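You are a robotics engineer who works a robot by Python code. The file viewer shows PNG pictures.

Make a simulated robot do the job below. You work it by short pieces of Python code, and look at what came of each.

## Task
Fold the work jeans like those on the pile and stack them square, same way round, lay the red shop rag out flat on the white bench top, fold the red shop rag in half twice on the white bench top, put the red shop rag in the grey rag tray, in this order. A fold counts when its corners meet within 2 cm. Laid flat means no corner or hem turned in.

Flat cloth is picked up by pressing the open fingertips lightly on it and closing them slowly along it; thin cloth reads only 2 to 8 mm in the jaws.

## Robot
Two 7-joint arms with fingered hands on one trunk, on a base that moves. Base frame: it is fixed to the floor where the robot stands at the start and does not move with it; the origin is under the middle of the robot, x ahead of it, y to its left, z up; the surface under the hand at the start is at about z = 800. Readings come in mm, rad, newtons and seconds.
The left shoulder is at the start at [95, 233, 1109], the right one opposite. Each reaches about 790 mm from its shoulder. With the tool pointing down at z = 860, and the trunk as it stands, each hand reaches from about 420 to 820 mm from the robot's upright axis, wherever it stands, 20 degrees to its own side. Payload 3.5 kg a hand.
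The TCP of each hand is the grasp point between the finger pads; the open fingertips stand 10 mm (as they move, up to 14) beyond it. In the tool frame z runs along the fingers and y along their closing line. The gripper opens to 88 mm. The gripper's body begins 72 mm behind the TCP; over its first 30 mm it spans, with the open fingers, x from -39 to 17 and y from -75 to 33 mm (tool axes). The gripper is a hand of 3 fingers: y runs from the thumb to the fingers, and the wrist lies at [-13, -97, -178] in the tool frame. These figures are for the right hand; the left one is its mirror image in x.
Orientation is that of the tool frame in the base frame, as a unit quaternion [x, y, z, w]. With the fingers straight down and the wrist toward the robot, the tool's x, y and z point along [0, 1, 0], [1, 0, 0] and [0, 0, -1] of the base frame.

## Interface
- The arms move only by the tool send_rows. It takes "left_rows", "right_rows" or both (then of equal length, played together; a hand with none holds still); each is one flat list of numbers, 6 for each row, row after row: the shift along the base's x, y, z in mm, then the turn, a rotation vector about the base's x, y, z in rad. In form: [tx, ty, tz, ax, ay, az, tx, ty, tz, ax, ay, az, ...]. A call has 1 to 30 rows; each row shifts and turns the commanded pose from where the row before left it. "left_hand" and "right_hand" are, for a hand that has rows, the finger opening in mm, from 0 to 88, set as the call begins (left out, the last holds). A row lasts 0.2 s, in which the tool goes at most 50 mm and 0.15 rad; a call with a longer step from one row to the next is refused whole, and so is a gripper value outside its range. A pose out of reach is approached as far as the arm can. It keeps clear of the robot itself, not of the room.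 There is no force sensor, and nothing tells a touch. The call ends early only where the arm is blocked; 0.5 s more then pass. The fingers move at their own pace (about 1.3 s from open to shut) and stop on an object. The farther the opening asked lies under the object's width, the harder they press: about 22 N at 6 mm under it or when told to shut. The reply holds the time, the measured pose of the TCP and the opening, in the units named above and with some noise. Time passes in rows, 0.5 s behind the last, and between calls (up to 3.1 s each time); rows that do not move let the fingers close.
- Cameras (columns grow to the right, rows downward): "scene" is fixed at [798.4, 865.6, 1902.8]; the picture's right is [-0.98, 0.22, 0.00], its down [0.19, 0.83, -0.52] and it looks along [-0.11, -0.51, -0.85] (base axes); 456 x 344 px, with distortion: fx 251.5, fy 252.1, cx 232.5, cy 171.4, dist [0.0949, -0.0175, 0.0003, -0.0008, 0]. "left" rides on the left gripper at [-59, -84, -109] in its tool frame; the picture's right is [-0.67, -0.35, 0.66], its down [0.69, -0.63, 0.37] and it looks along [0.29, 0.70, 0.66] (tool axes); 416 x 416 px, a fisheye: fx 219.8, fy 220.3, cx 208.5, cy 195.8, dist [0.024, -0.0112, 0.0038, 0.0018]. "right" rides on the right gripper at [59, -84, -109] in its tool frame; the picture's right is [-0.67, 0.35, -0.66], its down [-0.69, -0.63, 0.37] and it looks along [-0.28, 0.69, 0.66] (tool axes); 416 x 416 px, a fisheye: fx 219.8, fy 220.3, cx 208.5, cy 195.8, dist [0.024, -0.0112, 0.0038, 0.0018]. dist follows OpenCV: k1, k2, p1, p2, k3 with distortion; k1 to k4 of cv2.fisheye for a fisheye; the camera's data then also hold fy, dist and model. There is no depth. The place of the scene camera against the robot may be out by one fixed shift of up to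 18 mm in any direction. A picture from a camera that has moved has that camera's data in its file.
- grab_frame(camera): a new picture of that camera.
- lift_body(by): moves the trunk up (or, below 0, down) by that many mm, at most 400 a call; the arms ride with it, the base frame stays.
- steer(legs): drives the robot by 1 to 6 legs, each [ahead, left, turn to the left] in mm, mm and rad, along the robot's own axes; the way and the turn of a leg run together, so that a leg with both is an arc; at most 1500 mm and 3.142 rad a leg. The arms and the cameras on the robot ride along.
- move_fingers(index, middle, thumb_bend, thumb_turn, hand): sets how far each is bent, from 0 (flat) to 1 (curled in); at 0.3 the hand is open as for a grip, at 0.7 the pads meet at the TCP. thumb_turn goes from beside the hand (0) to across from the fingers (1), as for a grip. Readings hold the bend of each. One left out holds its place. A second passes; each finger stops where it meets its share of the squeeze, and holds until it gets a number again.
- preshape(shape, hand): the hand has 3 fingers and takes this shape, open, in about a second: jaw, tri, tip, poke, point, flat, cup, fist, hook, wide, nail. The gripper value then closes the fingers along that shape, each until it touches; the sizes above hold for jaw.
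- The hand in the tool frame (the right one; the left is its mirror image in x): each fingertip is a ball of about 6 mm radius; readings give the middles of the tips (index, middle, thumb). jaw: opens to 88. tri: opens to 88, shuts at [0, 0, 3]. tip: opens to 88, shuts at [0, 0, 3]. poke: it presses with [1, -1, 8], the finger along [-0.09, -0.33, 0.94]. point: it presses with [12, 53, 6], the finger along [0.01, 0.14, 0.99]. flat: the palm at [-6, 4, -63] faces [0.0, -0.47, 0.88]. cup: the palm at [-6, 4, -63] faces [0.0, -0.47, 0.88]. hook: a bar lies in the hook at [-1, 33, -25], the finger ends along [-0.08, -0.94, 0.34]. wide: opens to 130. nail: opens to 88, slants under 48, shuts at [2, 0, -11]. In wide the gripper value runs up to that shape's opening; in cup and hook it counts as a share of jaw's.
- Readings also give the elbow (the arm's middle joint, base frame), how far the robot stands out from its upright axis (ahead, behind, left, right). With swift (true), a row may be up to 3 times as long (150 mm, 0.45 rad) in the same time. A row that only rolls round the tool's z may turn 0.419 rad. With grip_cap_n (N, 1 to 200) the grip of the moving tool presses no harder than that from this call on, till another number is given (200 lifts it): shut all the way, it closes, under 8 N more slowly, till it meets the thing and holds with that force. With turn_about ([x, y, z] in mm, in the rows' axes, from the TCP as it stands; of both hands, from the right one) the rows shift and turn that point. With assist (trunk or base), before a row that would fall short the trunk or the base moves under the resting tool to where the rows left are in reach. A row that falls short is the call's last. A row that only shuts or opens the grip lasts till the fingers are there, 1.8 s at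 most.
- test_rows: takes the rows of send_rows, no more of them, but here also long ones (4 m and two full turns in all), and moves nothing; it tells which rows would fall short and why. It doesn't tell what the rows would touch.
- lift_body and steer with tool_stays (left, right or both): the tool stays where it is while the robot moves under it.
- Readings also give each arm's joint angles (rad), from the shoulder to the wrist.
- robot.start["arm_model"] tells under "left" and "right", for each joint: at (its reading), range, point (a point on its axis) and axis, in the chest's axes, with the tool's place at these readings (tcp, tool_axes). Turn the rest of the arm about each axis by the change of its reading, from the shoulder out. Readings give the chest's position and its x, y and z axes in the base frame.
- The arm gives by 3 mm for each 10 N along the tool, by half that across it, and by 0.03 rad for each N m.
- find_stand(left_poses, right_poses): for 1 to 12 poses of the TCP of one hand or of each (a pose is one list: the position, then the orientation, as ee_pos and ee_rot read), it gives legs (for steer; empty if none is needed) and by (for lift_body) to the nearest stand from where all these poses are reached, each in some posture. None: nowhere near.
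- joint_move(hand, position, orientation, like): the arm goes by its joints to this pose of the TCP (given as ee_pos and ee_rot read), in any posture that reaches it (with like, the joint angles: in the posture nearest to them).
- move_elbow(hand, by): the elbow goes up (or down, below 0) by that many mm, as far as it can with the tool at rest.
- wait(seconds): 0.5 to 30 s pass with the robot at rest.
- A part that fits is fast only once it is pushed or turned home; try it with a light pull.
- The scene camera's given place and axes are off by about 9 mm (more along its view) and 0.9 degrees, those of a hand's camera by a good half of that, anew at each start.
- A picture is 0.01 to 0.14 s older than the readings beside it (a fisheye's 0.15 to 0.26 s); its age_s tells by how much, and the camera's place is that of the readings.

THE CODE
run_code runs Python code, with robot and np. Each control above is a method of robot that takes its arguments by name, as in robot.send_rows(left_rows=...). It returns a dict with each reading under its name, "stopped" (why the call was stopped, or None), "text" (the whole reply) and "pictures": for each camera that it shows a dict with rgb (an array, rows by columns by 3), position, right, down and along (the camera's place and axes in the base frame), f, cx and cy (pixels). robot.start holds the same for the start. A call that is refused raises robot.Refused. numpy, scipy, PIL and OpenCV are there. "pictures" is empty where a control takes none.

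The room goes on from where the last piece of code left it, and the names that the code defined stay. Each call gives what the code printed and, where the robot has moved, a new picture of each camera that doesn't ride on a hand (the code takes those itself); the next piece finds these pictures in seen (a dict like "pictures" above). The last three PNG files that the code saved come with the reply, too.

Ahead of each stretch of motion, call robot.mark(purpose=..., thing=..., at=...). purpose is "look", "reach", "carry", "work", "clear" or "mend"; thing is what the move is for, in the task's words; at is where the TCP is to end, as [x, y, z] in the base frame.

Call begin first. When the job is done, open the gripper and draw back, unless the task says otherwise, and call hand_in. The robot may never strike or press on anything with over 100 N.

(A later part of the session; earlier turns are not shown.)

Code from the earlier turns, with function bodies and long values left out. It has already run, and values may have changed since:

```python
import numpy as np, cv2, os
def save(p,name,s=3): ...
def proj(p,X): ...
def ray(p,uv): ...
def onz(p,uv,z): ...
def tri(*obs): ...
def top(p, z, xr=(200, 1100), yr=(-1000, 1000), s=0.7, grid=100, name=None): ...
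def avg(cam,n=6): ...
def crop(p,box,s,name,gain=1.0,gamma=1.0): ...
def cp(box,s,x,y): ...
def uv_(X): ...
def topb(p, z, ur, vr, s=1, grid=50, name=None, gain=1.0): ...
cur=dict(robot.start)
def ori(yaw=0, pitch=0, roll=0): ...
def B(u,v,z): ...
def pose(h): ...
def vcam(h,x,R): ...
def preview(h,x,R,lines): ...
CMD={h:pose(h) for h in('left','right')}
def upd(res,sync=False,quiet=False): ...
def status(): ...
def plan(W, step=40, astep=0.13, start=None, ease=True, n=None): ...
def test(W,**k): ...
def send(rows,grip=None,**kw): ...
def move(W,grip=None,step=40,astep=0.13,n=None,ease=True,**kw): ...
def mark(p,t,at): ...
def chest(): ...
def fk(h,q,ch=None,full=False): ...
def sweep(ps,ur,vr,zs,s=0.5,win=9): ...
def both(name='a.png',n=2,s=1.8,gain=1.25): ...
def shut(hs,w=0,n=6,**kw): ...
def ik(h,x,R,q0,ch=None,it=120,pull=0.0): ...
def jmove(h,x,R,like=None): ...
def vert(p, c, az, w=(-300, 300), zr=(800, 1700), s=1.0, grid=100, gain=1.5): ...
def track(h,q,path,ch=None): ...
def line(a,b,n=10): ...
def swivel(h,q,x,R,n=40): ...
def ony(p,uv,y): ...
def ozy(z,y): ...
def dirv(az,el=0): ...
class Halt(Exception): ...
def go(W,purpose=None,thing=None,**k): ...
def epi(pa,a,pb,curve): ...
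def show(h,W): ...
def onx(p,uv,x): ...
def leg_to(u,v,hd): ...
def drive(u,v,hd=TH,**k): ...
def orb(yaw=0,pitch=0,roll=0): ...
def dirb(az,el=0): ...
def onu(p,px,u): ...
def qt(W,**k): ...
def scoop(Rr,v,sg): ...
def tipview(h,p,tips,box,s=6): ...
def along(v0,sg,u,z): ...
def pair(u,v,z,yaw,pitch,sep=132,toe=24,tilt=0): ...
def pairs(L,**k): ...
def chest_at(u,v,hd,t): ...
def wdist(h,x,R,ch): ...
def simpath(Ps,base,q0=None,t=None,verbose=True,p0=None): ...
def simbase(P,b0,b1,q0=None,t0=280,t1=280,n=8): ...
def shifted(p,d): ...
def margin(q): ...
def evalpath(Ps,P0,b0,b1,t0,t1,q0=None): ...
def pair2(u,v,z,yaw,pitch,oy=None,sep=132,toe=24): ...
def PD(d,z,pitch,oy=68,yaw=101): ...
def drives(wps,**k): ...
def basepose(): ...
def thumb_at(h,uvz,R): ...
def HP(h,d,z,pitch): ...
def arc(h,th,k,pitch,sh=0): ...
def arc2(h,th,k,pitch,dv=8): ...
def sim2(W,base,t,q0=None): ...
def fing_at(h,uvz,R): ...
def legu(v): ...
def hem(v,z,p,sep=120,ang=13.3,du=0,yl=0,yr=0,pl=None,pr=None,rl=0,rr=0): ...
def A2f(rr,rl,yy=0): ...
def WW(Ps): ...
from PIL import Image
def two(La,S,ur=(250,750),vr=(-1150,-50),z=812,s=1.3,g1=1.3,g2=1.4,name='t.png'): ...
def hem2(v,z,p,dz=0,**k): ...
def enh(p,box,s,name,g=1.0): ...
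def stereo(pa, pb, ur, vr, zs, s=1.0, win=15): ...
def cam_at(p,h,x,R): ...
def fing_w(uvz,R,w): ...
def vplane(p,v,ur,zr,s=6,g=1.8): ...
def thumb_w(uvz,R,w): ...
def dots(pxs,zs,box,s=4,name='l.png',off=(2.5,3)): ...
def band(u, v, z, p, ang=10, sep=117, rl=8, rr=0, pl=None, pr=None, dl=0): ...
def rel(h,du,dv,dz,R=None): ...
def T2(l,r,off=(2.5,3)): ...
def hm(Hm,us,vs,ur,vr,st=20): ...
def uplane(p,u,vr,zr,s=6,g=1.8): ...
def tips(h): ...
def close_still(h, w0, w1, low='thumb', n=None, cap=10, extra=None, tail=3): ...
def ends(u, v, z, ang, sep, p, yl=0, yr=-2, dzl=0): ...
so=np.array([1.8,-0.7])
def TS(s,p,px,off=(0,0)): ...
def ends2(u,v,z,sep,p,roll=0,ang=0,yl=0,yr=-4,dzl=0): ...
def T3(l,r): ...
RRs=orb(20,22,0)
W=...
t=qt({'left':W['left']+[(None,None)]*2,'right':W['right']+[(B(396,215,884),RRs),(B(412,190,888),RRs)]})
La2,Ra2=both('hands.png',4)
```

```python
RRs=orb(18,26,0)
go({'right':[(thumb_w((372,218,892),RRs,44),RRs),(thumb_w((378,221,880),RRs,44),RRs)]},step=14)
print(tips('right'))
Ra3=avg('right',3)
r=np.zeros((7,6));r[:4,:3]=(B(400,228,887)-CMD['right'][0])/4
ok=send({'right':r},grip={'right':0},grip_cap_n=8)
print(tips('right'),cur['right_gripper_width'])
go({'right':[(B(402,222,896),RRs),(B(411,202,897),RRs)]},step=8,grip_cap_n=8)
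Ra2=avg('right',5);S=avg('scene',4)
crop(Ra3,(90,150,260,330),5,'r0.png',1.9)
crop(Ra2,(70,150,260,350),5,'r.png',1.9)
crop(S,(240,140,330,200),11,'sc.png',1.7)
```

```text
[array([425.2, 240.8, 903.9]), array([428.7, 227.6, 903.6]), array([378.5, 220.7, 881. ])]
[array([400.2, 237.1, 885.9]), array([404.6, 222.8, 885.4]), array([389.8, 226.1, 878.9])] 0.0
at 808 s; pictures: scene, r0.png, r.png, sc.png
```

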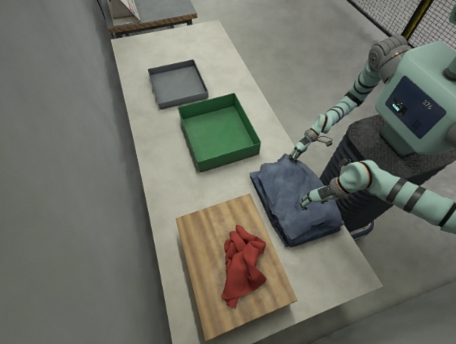

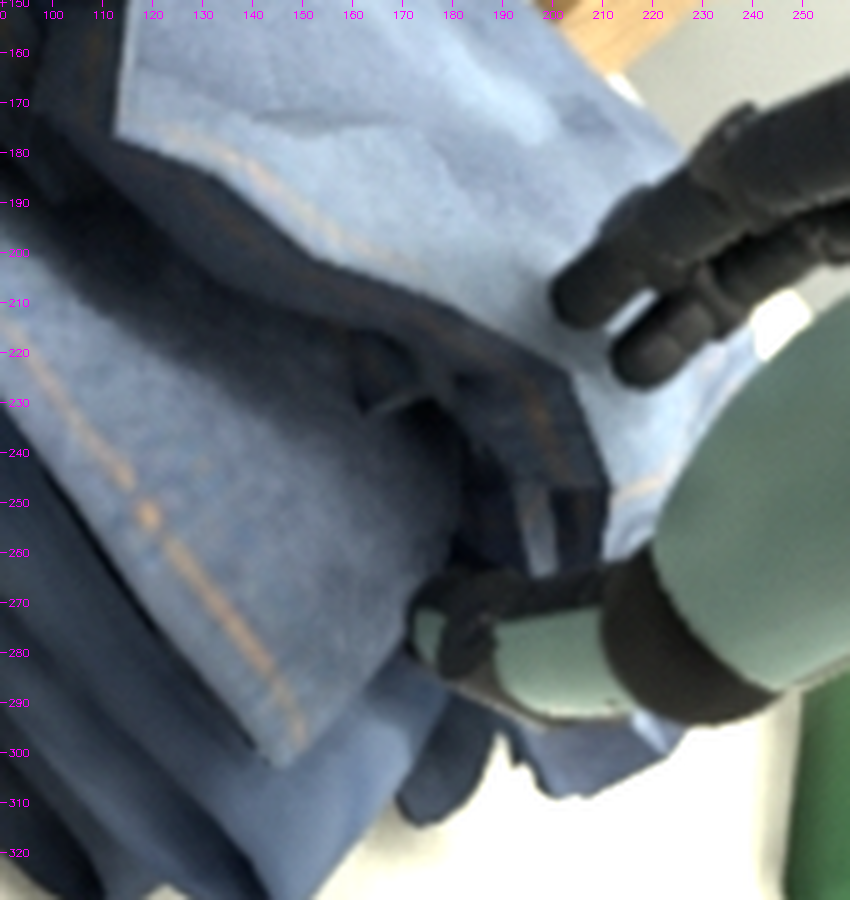

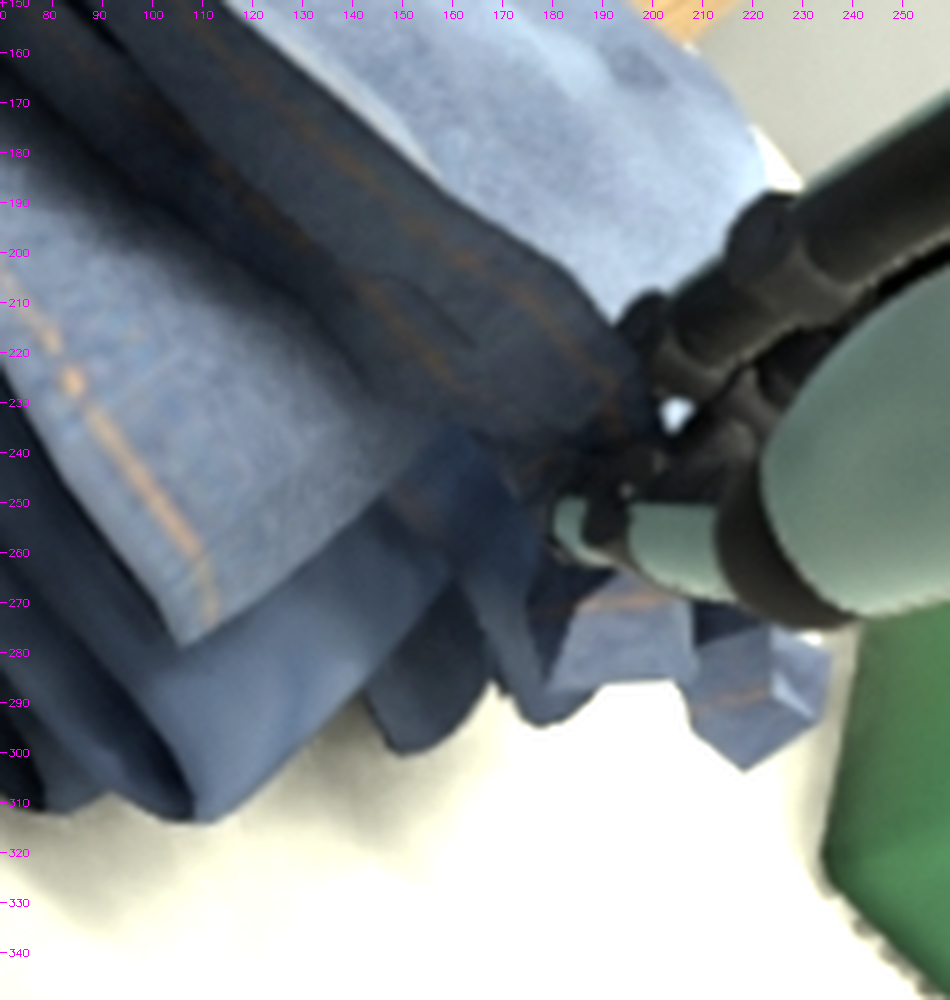

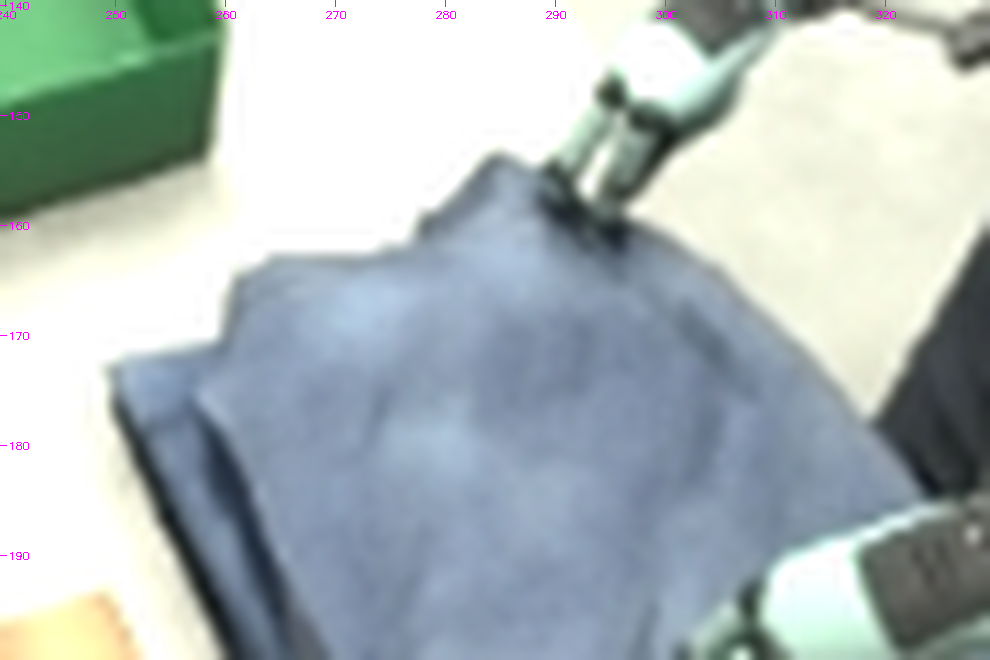

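```python
def onu(p,px,u):
    d=uv_(ray(p,np.array(px,float)));o=uv_(p['position']);return o+d*(u-o[0])/d[0]
for n,px in[('low bottom',(179,287)),('low top',(206,285)),('top bottom',(218,303)),('top seam',(233,293)),('top C',(235,279)),('pile waist',(177,294))]:
    print(n,[onu(Ra2,px,u).round().tolist() for u in(405,415,425)])
X,e=tri((S,np.array((285,153.5))-so),(Ra2,np.array((233,293.))));print(uv_(X).round(),e)
print(tips('right'))
```

```text
low bottom [[405.0, 187.0, 861.0], [415.0, 185.0, 853.0], [425.0, 182.0, 846.0]]
low top [[405.0, 171.0, 877.0], [415.0, 167.0, 871.0], [425.0, 163.0, 865.0]]
top bottom [[405.0, 155.0, 877.0], [415.0, 150.0, 871.0], [425.0, 145.0, 865.0]]
top seam [[405.0, 155.0, 893.0], [415.0, 150.0, 888.0], [425.0, 145.0, 883.0]]
top C [[405.0, 155.0, 893.0], [415.0, 150.0, 888.0], [425.0, 145.0, 883.0]]
pile waist [[405.0, 182.0, 847.0], [415.0, 180.0, 838.0], [425.0, 177.0, 830.0]]
[419. 154. 879.] [4.8, 4.8]
[array([410.8, 211.6, 895.9]), array([416.2, 195.8, 895.7]), array([401.6, 199.3, 888.3])]
at 808 s; pictures: none, as the robot has not moved
```

```python
go({'right':[(B(412,206,888),RRs)]},n=2,grip_cap_n=8)
r0=np.zeros((2,6));r0[:,:3]=(B(410,206,891)-B(412,206,888))/2
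r1=plan({'right':[(B(404,200,905),RRs),(B(410,178,925),RRs)]},step=14,start={'right':(B(410,206,891),RRs)})
ok=send({'right':np.vstack([r0,r1['right']])},grip={'right':40})
print(tips('right'))
Ra3=Ra2;Ra2=avg('right',6);S=avg('scene',4)
crop(Ra2,(80,170,240,330),6,'r.png',1.9)
crop(S,(240,140,330,200),11,'sc.png',1.7)
```

```text
[array([432.3, 189. , 935.2]), array([436.7, 174.3, 934. ]), array([388. , 169.4, 913. ])]
at 811 s; pictures: scene, r.png, sc.png
```

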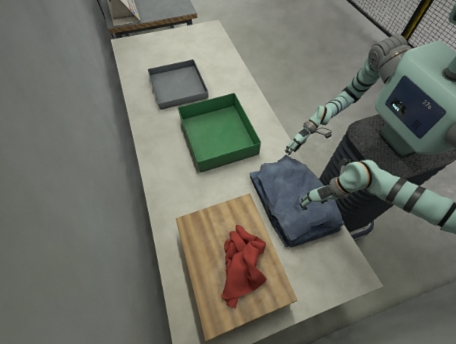

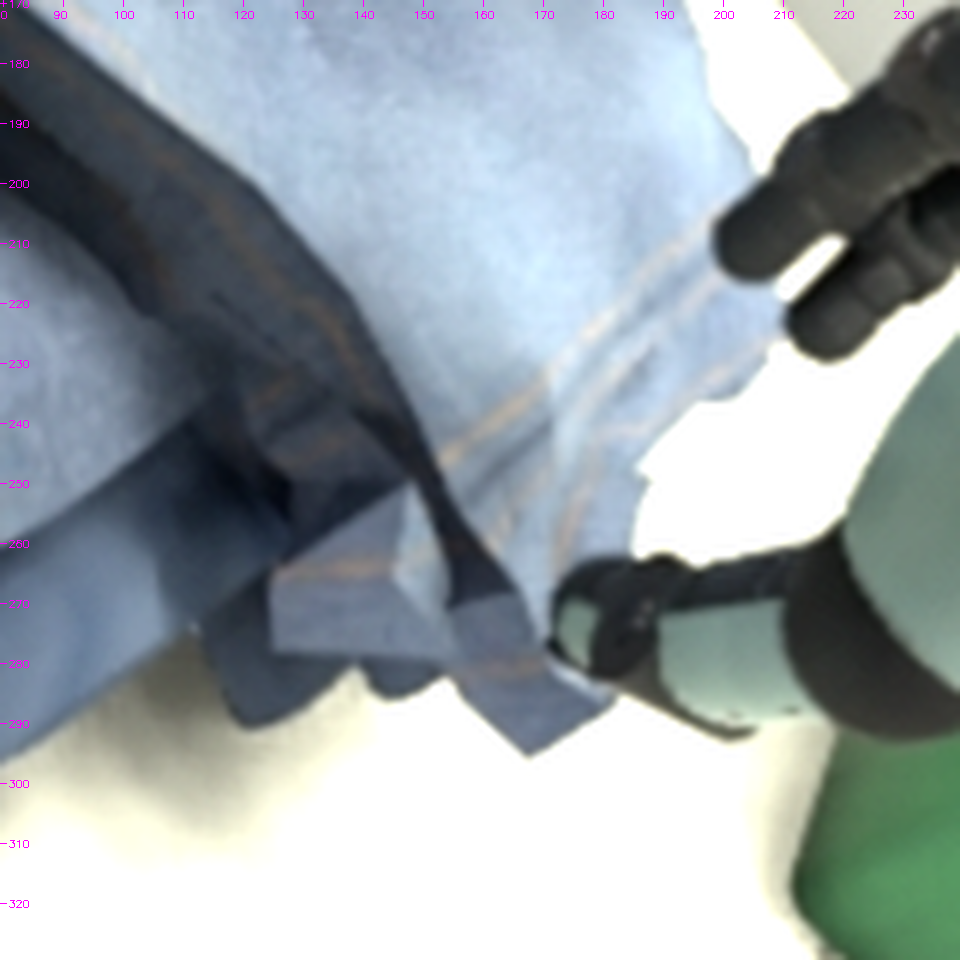

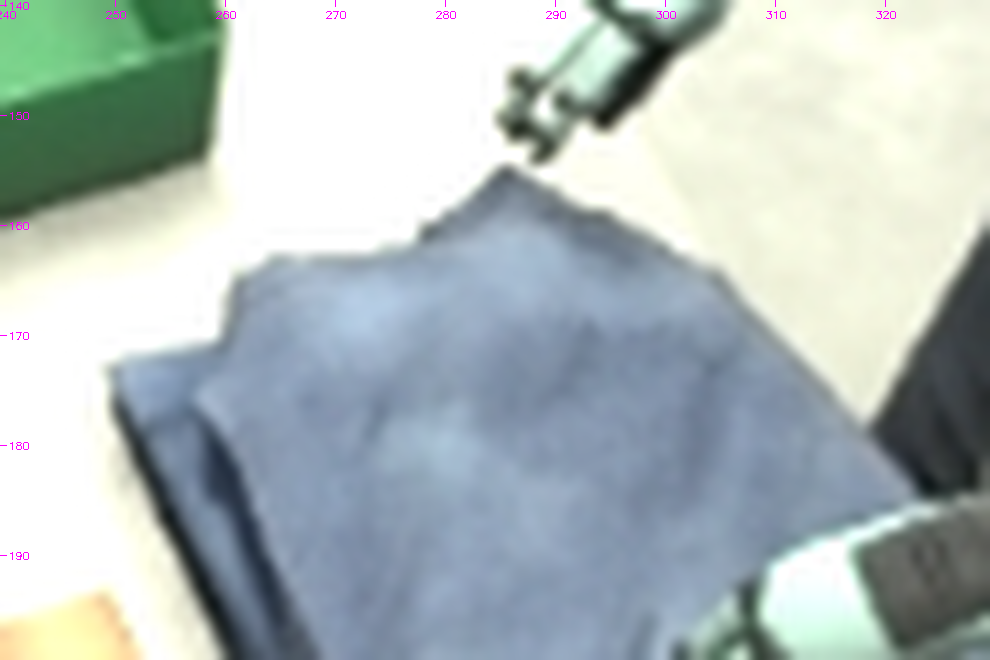

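```python
X,e=tri((S,np.array((285.7,154.5))-so),(Ra2,np.array((183,286.))));print(uv_(X).round(),e)
for n,px in[('low bottom',(124.5,278)),('low stitch',(145,264)),('low edge',(152,279)),('top bottom',(167.5,295)),('top stitch',(170,280)),('top seam',(183,286)),('pile waist',(145,286)),('top band seam',(156,253))]:
    print(n,[onu(Ra2,px,u).round().tolist() for u in(400,410,420)])
X,e=tri((Ra3,np.array((177,294.))),(Ra2,np.array((145,286.))));print('pile waist',uv_(X).round(),e)
```

```text
[418. 158. 876.] [6.5, 6.5]
low bottom [[400.0, 194.0, 861.0], [410.0, 194.0, 852.0], [420.0, 194.0, 842.0]]
low stitch [[400.0, 194.0, 877.0], [410.0, 194.0, 868.0], [420.0, 194.0, 860.0]]
low edge [[400.0, 176.0, 861.0], [410.0, 175.0, 852.0], [420.0, 173.0, 842.0]]
top bottom [[400.0, 158.0, 879.0], [410.0, 156.0, 871.0], [420.0, 153.0, 862.0]]
top stitch [[400.0, 163.0, 893.0], [410.0, 160.0, 885.0], [420.0, 158.0, 878.0]]
top seam [[400.0, 163.0, 893.0], [410.0, 160.0, 885.0], [420.0, 158.0, 878.0]]
pile waist [[400.0, 176.0, 861.0], [410.0, 175.0, 852.0], [420.0, 173.0, 842.0]]
top band seam [[400.0, 194.0, 893.0], [410.0, 194.0, 885.0], [420.0, 194.0, 878.0]]
pile waist [453. 163. 812.] [0.6, 0.6]
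at 811 s; pictures: none, as the robot has not moved
```

```python
def onu(p,px,u):
    d=uv_(1e4*ray(p,np.array(px,float)));o=uv_(p['position']);return o+d*(u-o[0])/d[0]
for n,px in[('low bottom',(124.5,278)),('low stitch',(145,264)),('low edge',(152,279)),('top bottom',(167.5,295)),('top stitch',(170,280)),('top seam',(183,286)),('pile waist',(145,286)),('top band seam',(156,253))]:
    print(n,[onu(Ra2,px,u).round().tolist() for u in(400,410,420)])
```

```text
low bottom [[400.0, 187.0, 852.0], [410.0, 186.0, 842.0], [420.0, 186.0, 831.0]]
low stitch [[400.0, 186.0, 879.0], [410.0, 185.0, 871.0], [420.0, 185.0, 862.0]]
low edge [[400.0, 174.0, 875.0], [410.0, 172.0, 866.0], [420.0, 171.0, 857.0]]
top bottom [[400.0, 157.0, 876.0], [410.0, 154.0, 867.0], [420.0, 151.0, 858.0]]
top stitch [[400.0, 166.0, 888.0], [410.0, 164.0, 880.0], [420.0, 162.0, 872.0]]
top seam [[400.0, 157.0, 893.0], [410.0, 154.0, 885.0], [420.0, 151.0, 878.0]]
pile waist [[400.0, 172.0, 865.0], [410.0, 171.0, 855.0], [420.0, 169.0, 845.0]]
top band seam [[400.0, 188.0, 894.0], [410.0, 187.0, 886.0], [420.0, 186.0, 879.0]]
at 811 s; pictures: none, as the robot has not moved
```

```python
RRs=orb(22,24,0)
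go({'right':[(thumb_w((394,156,890),RRs,38),RRs),(thumb_w((399,157,870),RRs,38),RRs)]},'mend','work jeans',step=14)
print(tips('right'))
Ra3=avg('right',3)
r=np.zeros((6,6));r[:3,:3]=(B(420,165,877)-CMD['right'][0])/3
ok=send({'right':r},grip={'right':0},grip_cap_n=8)
print(tips('right'),cur['right_gripper_width'])
go({'right':[(B(418,169,888),RRs),(B(410,186,890),RRs)]},step=8,grip_cap_n=8)
Ra2=avg('right',5);S=avg('scene',4)
crop(Ra3,(90,150,260,330),5,'r0.png',1.9)
crop(Ra2,(70,150,260,350),5,'r.png',1.9)
crop(S,(240,140,330,200),11,'sc.png',1.7)
```

```text
[array([440.9, 178.9, 891.6]), array([446.2, 164.6, 890.4]), array([397.4, 156. , 870.9])]
[array([420.1, 172. , 875.9]), array([429.9, 159.1, 874.7]), array([409.8, 162. , 867.6])] 0.0
at 815 s; pictures: scene, r0.png, r.png, sc.png
```

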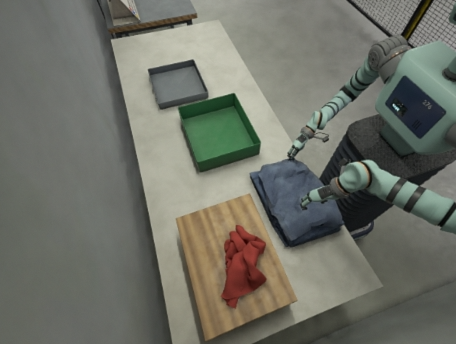

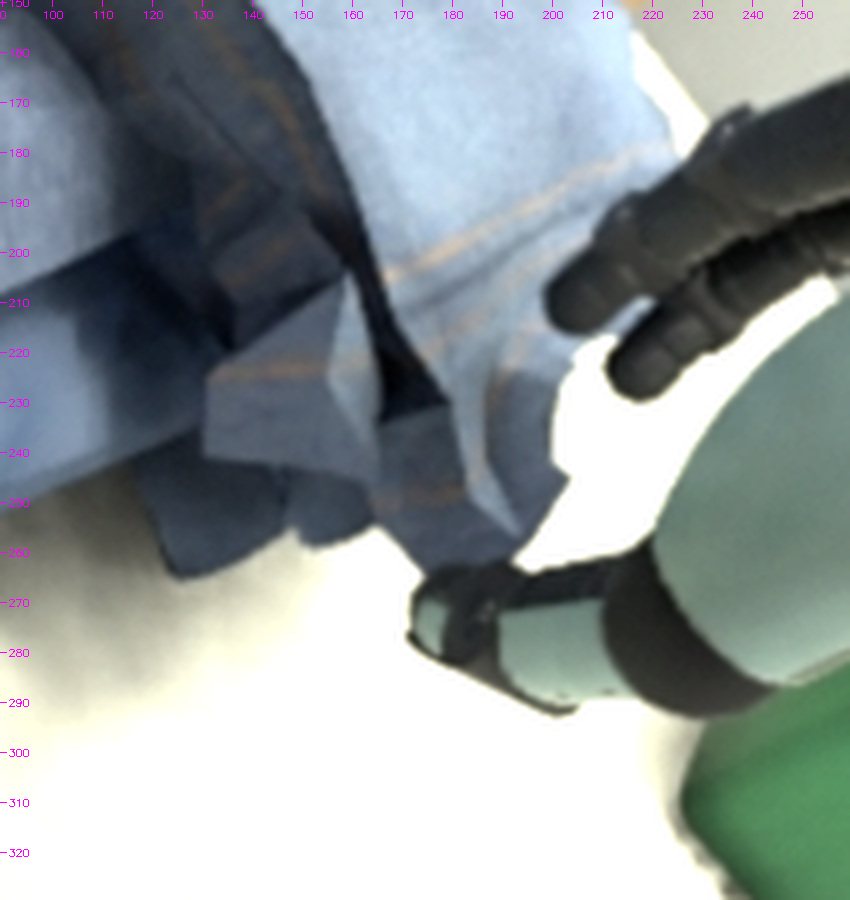

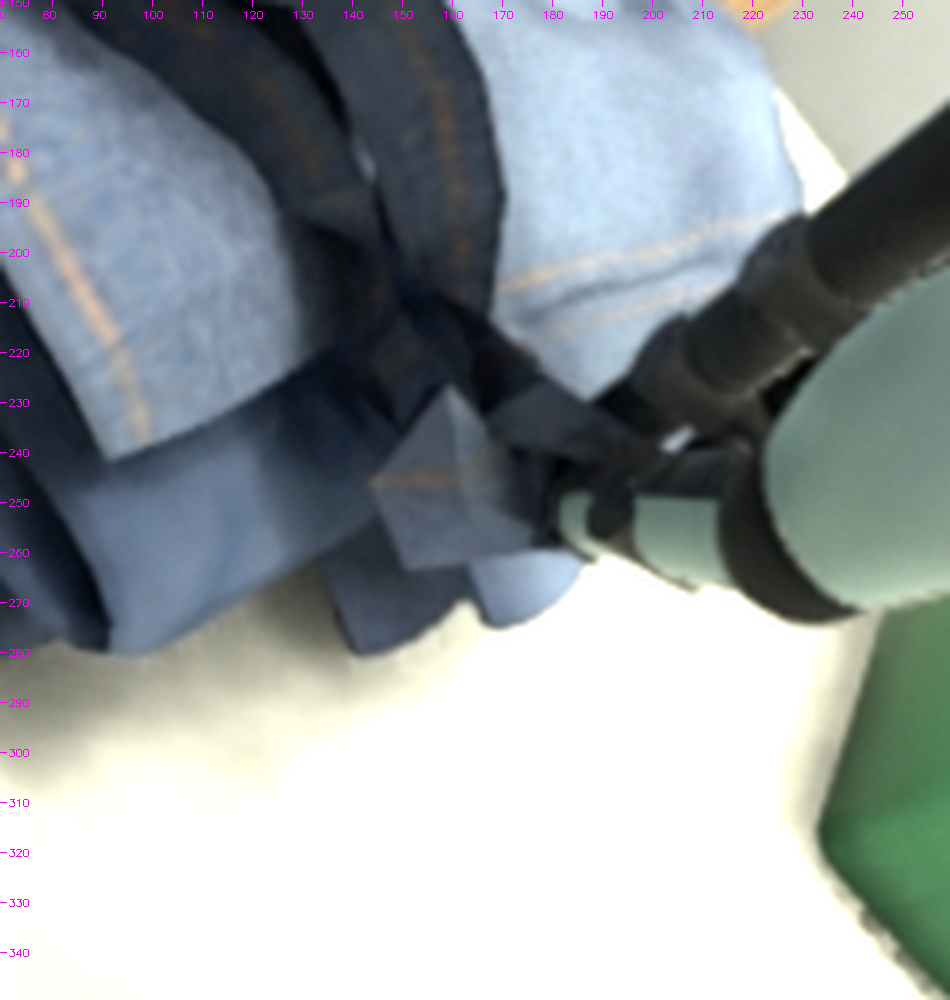

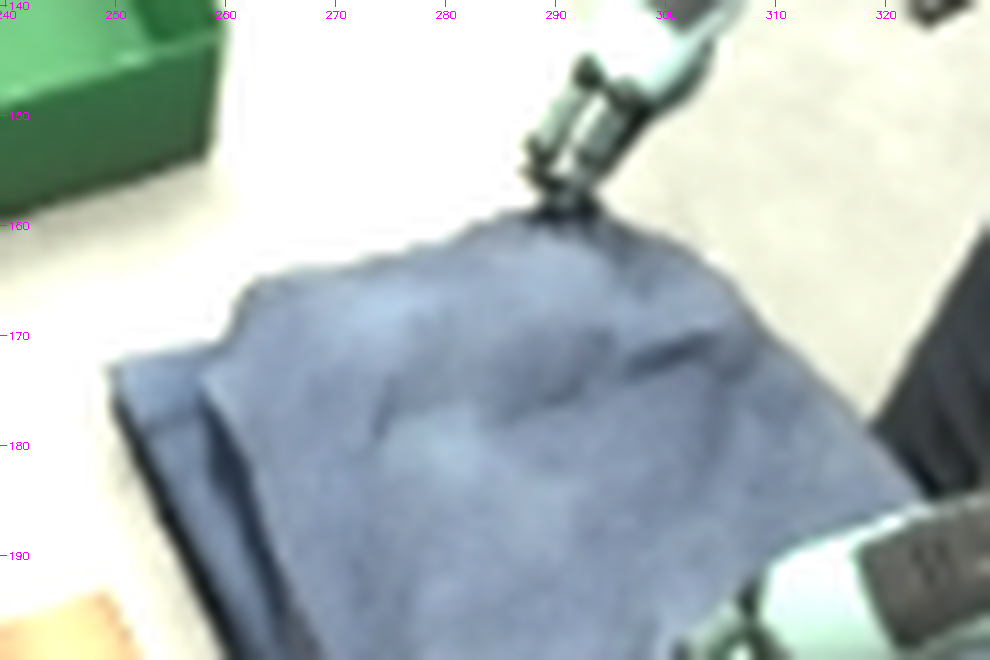

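```python
go({'right':[(B(409,188,885),RRs)]},n=2,grip_cap_n=8)
mark('clear','work jeans',B(410,150,960))
r0=np.zeros((2,6));r0[:,:3]=(B(406,187,888)-B(409,188,885))/2
r1=plan({'right':[(B(400,180,905),RRs),(B(410,150,960),orb(22,10,0))]},step=18,start={'right':(B(406,187,888),RRs)})
ok=send({'right':np.vstack([r0,r1['right']])},grip={'right':36})
print(tips('right'))
Ra2=avg('right',8);S=avg('scene',6);La2=avg('left',4)
crop(Ra2,(0,20,230,300),4,'r.png',1.7)
crop(Ra2,(70,180,170,280),10,'r2.png',2.0)
crop(S,(230,130,370,260),7,'sc.png',1.5)
```

```text
[array([431.2, 162.3, 960.1]), array([437. , 148.4, 960.3]), array([387.8, 139.2, 953. ])]
at 819 s; pictures: scene, r.png, r2.png, sc.png
```

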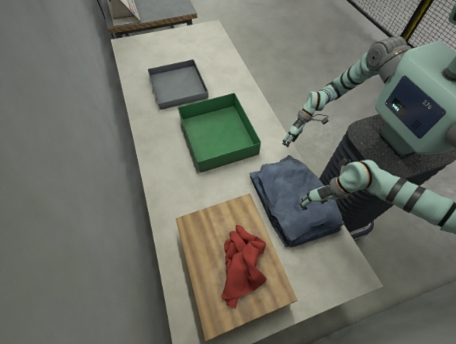

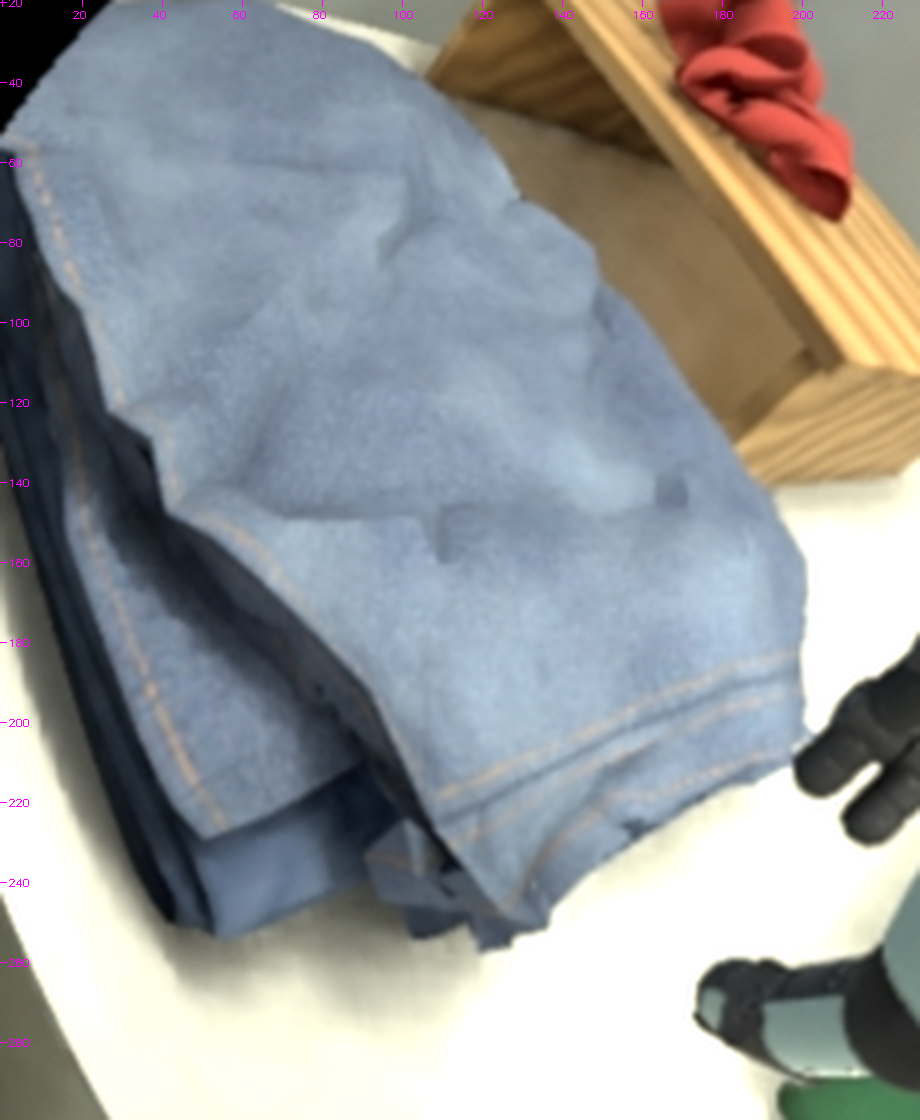

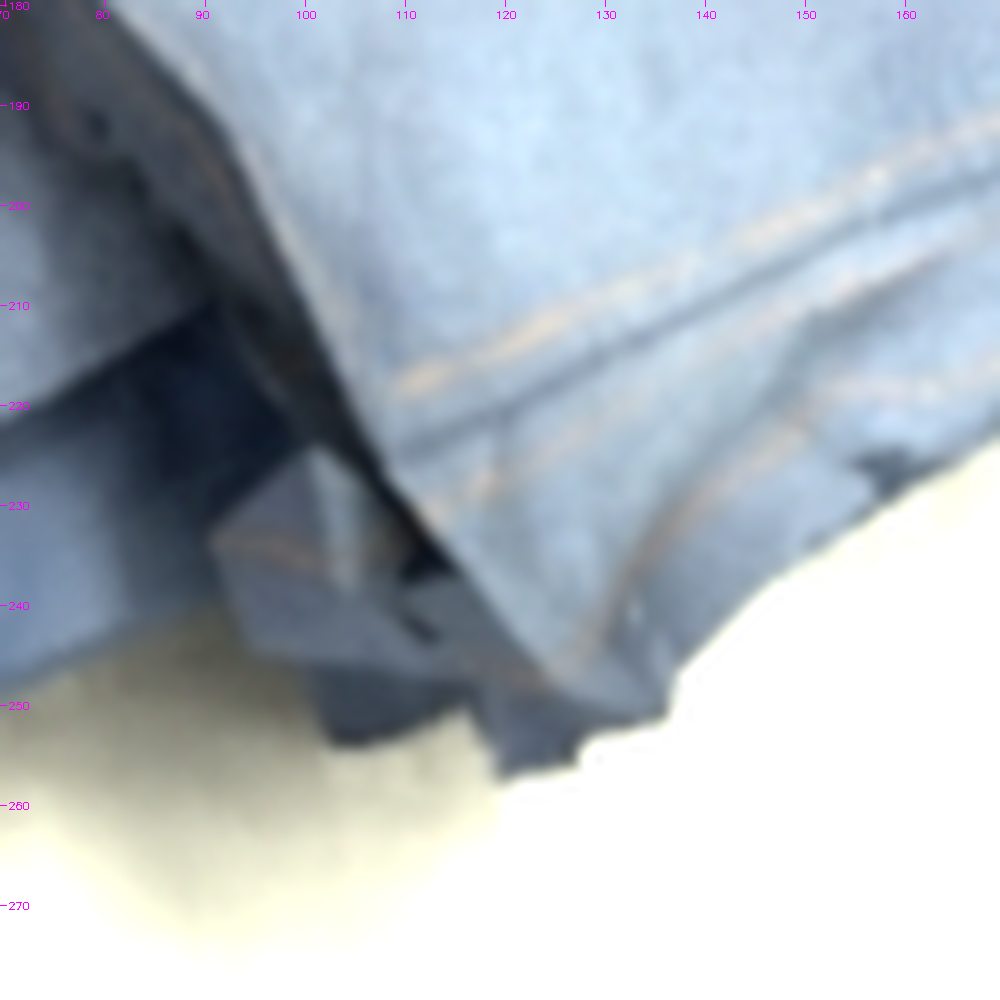

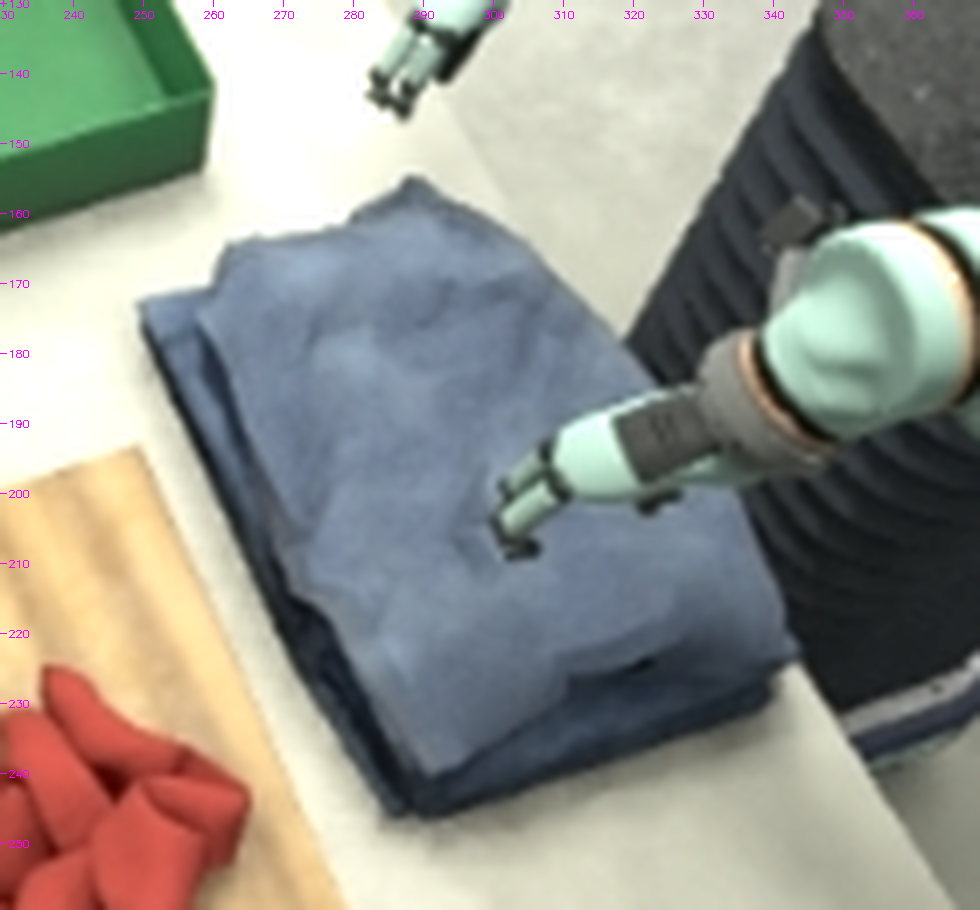

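```python
X,e=tri((S,np.array((288.3,154.8))-so),(Ra2,np.array((133,252.))));print(uv_(X).round(),e)
for n,px in[('low bottom',(94.5,244.5)),('low stitch',(104,238)),('low edge',(113,246.5)),('top bottom',(119.5,257.5)),('top stitch',(124.5,248)),('top seam',(127,255.5)),('top C',(136,251)),('top band seam',(109,225))]:
    print(n,[uv_(onz(Ra2,np.array(px,float),z)).round().tolist() for z in(860,870,880,890)])
print(uv_(Ra2['position']))
```

```text
[410. 169. 879.] [3.8, 3.8]
low bottom [[391.0, 190.0, 860.0], [386.0, 189.0, 870.0], [381.0, 188.0, 880.0], [376.0, 187.0, 890.0]]
low stitch [[403.0, 192.0, 860.0], [398.0, 191.0, 870.0], [392.0, 189.0, 880.0], [386.0, 188.0, 890.0]]
low edge [[407.0, 180.0, 860.0], [402.0, 180.0, 870.0], [396.0, 179.0, 880.0], [390.0, 178.0, 890.0]]
top bottom [[407.0, 168.0, 860.0], [401.0, 168.0, 870.0], [396.0, 168.0, 880.0], [390.0, 168.0, 890.0]]
top stitch [[418.0, 174.0, 860.0], [412.0, 173.0, 870.0], [406.0, 173.0, 880.0], [399.0, 172.0, 890.0]]
top seam [[416.0, 166.0, 860.0], [410.0, 166.0, 870.0], [404.0, 166.0, 880.0], [397.0, 166.0, 890.0]]
top C [[429.0, 165.0, 860.0], [422.0, 165.0, 870.0], [415.0, 165.0, 880.0], [408.0, 165.0, 890.0]]
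top band seam [[416.0, 202.0, 860.0], [410.0, 200.0, 870.0], [404.0, 198.0, 880.0], [397.0, 196.0, 890.0]]
[ 294.1  165.4 1053.8]
at 819 s; pictures: none, as the robot has not moved
```

```python
RRs=orb(22,24,0)
go({'right':[(thumb_w((386,163,900),RRs,36),RRs),(thumb_w((391,167,871),RRs,36),RRs)]},'mend','work jeans',step=18)
r=np.zeros((6,6));r[:3,:3]=(B(412,176,878)-CMD['right'][0])/3
ok=send({'right':r},grip={'right':0},grip_cap_n=8)
print(tips('right'),cur['right_gripper_width'])
go({'right':[(B(411,178,895),RRs),(B(400,202,903),RRs),(B(400,200,890),RRs)]},step=9,grip_cap_n=8)
Ra3=avg('right',4)
crop(Ra3,(70,150,260,350),5,'r0.png',1.9)
```

```text
[array([417. , 183.2, 877.6]), array([422. , 168.1, 878.3]), array([405.2, 172.8, 872. ])] 0.0
at 825 s; pictures: scene, r0.png
```

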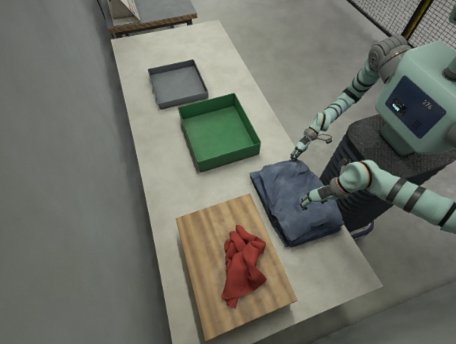

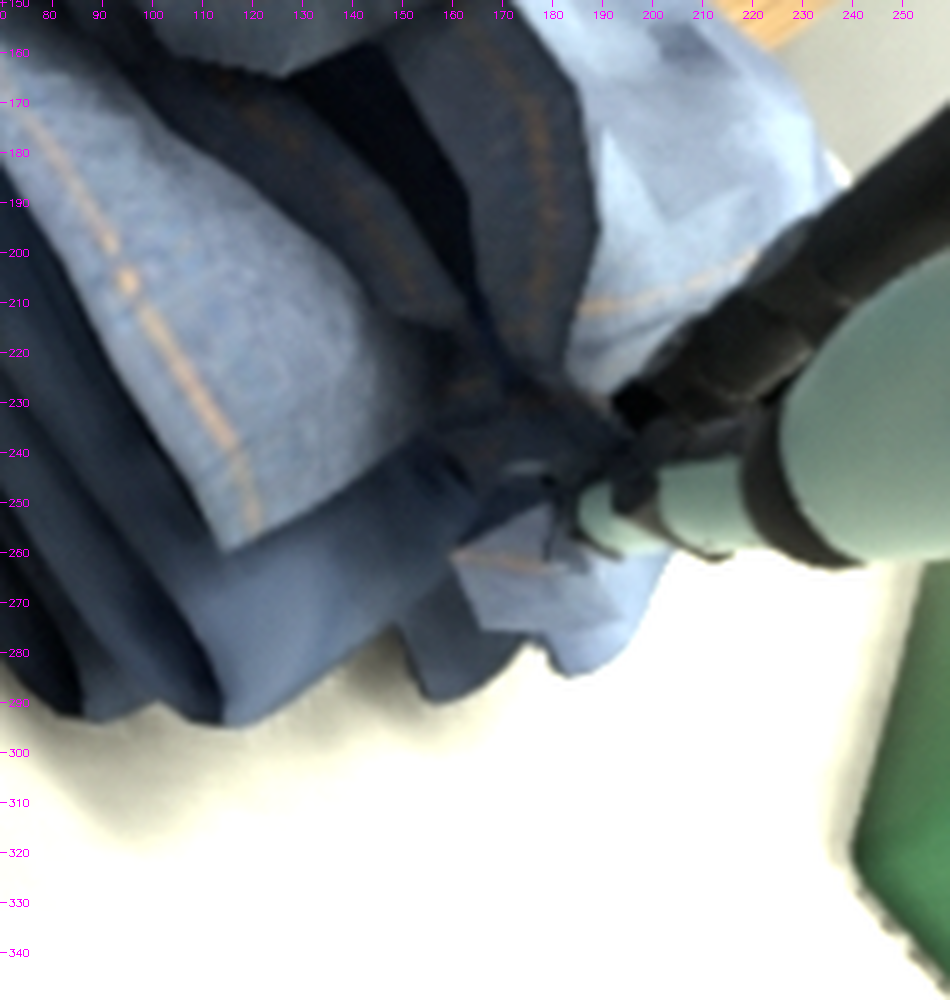

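```python
mark('clear','work jeans',B(410,150,960))
r0=np.zeros((2,6));r0[:,:3]=(B(398,200,893)-B(400,200,890))/2
r1=plan({'right':[(B(393,196,912),RRs),(B(410,150,975),orb(22,5,0))]},step=18,start={'right':(B(398,200,893),RRs)})
ok=send({'right':np.vstack([r0,r1['right']])},grip={'right':36})
Ra2=avg('right',8);S=avg('scene',6)
crop(Ra2,(0,20,230,300),4,'r.png',1.7)
crop(Ra2,(70,170,170,270),10,'r2.png',2.0)
crop(S,(230,130,370,260),7,'sc.png',1.5)
```

```text
at 827 s; pictures: scene, r.png, r2.png, sc.png
```

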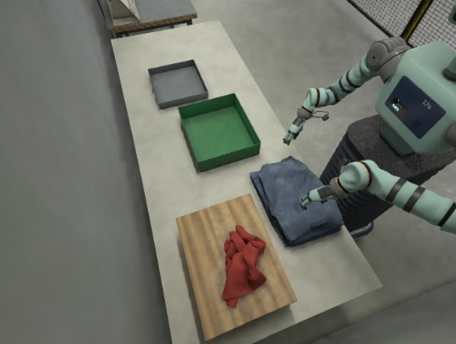

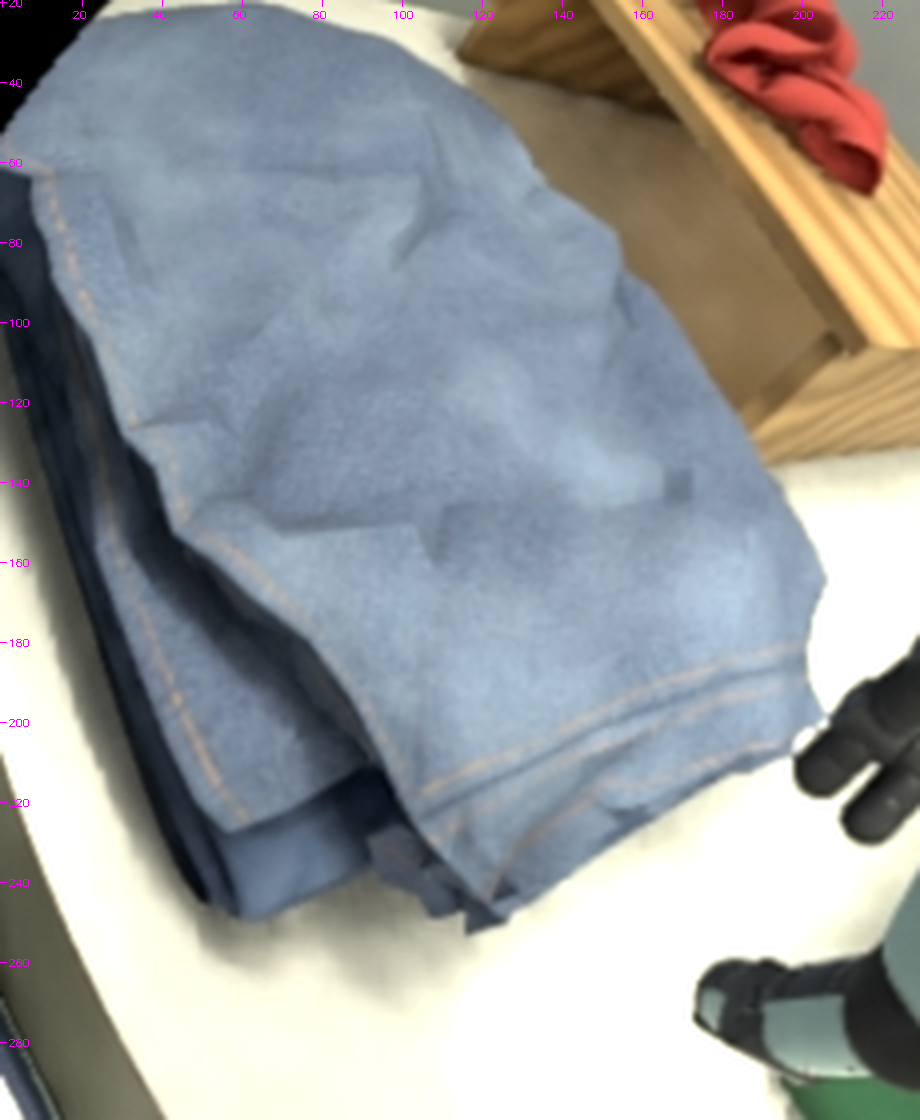

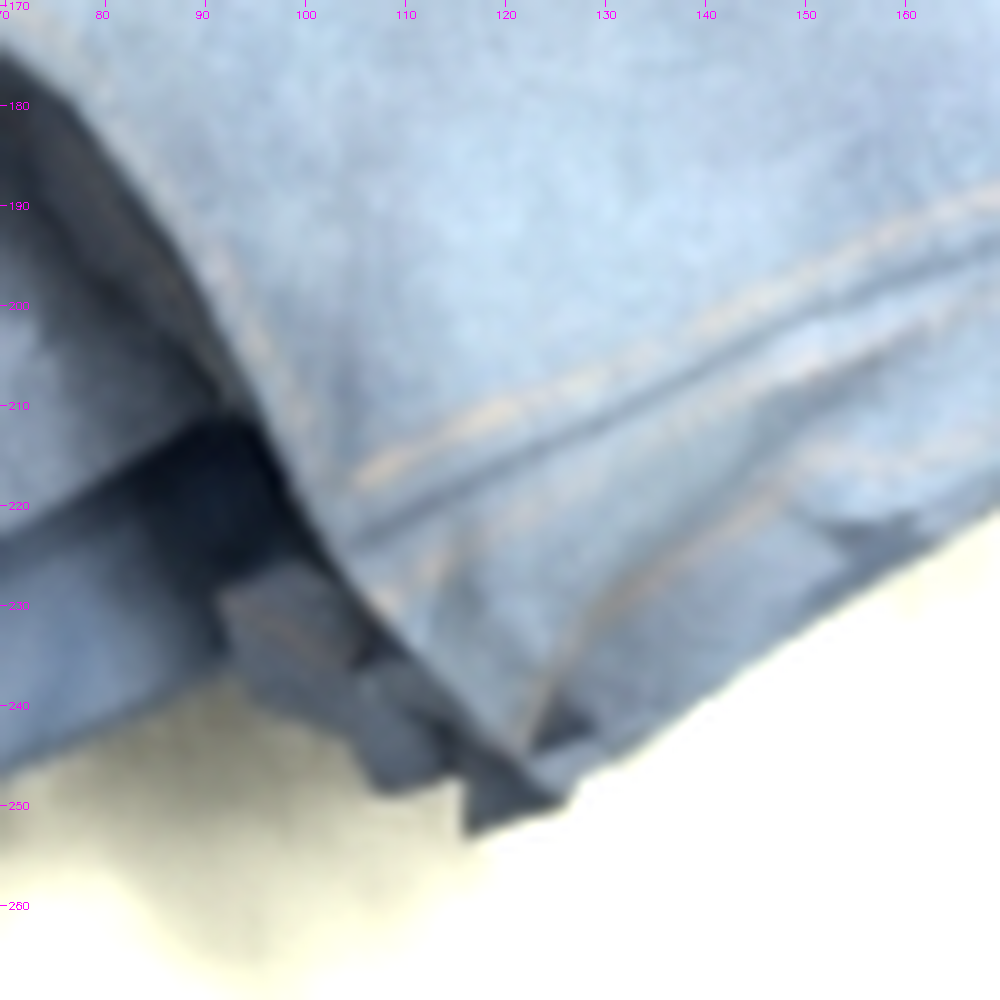

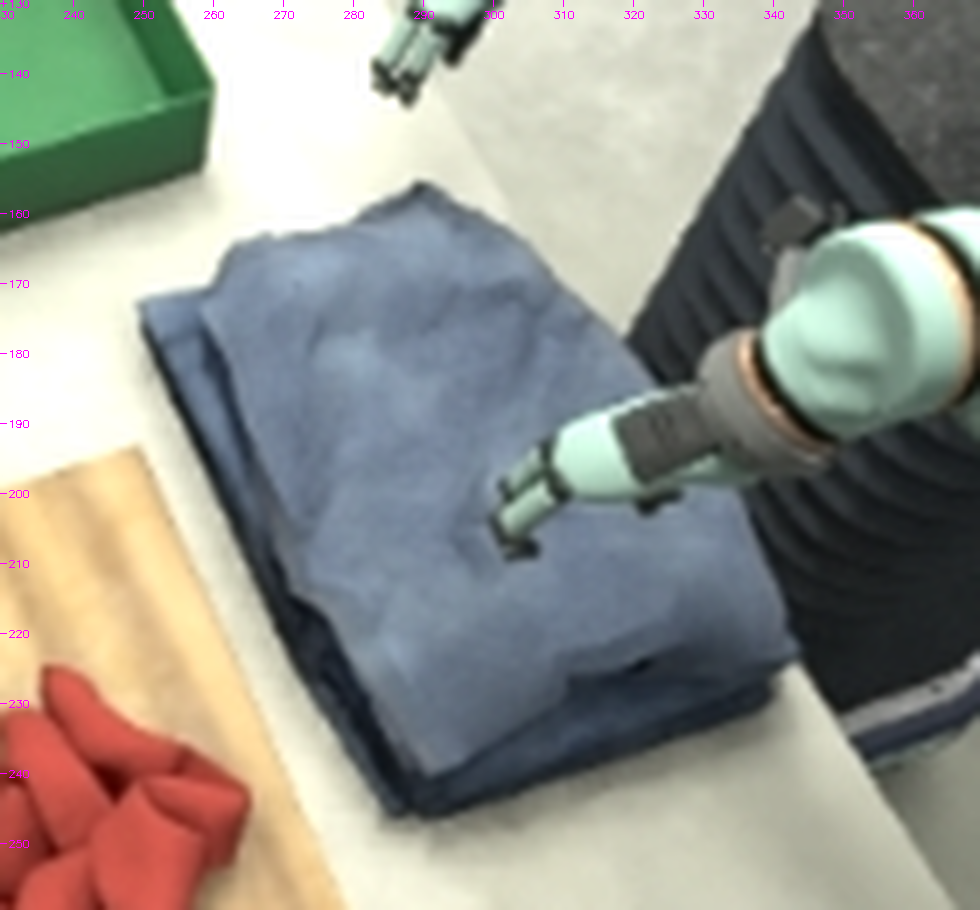

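```python
X,e=tri((S,np.array((289.5,155.7))-so),(Ra2,np.array((125,250.))));print(uv_(X).round(),e)
for n,px in[('low bottom',(95.5,240)),('low stitch',(104.5,236.5)),('low edge',(113.5,246)),('top bottom',(116.5,253)),('top stitch',(122,245)),('top seam',(126,249.5)),('top band seam',(104,224))]:
    print(n,[uv_(onz(Ra2,np.array(px,float),z)).round().tolist() for z in(860,870,880,890)])
print(uv_(Ra2['position']))
```

```text
[403. 172. 872.] [3.8, 3.8]
low bottom [[387.0, 192.0, 860.0], [383.0, 191.0, 870.0], [379.0, 190.0, 880.0], [375.0, 189.0, 890.0]]
low stitch [[398.0, 191.0, 860.0], [394.0, 190.0, 870.0], [389.0, 189.0, 880.0], [385.0, 188.0, 890.0]]
low edge [[402.0, 178.0, 860.0], [397.0, 178.0, 870.0], [393.0, 177.0, 880.0], [388.0, 177.0, 890.0]]
top bottom [[401.0, 170.0, 860.0], [396.0, 170.0, 870.0], [392.0, 170.0, 880.0], [387.0, 170.0, 890.0]]
top stitch [[412.0, 175.0, 860.0], [406.0, 174.0, 870.0], [401.0, 174.0, 880.0], [396.0, 174.0, 890.0]]
top seam [[413.0, 168.0, 860.0], [408.0, 168.0, 870.0], [403.0, 168.0, 880.0], [397.0, 168.0, 890.0]]
top band seam [[405.0, 204.0, 860.0], [400.0, 202.0, 870.0], [395.0, 200.0, 880.0], [390.0, 199.0, 890.0]]
[ 299.4  167.9 1076.1]
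at 827 s; pictures: none, as the robot has not moved
```

```python
S=avg('scene',16)
def redcrop(p,box,s,name,g=1.0):
    im=np.asarray(p['rgb'])[box[1]:box[3],box[0]:box[2]].astype(np.float32)
    im=cv2.resize(im,None,fx=s,fy=s,interpolation=cv2.INTER_LANCZOS4)
    bl=cv2.GaussianBlur(im,(0,0),1.5*s);im=np.clip((im+1.0*(im-bl))*g,0,255).astype(np.uint8)
    st=10 if s>=5 else 20
    for u in range(int(np.ceil(box[0]/st)*st),box[2],st):
        c=int((u-box[0]+0.5)*s); cv2.line(im,(c,0),(c,6),(0,0,255),1); cv2.putText(im,str(u),(c-10,18),0,0.35,(0,0,255),1)
    for v in range(int(np.ceil(box[1]/st)*st),box[3],st):
        c=int((v-box[1]+0.5)*s); cv2.line(im,(0,c),(6,c),(0,0,255),1); cv2.putText(im,str(v),(8,c+4),0,0.35,(0,0,255),1)
    Image.fromarray(im).save(name);return im
redcrop(S,(205,215,280,315),11,'sc.png',1.5)
topb(S,955,(620,950),(350,760),s=2.6,grid=50,name='st.png',gain=1.5)
Ra2=avg('right',8)
redcrop(Ra2,(150,0,250,90),10,'r.png',1.3)
```

```text
at 827 s; pictures: sc.png, st.png, r.png
```

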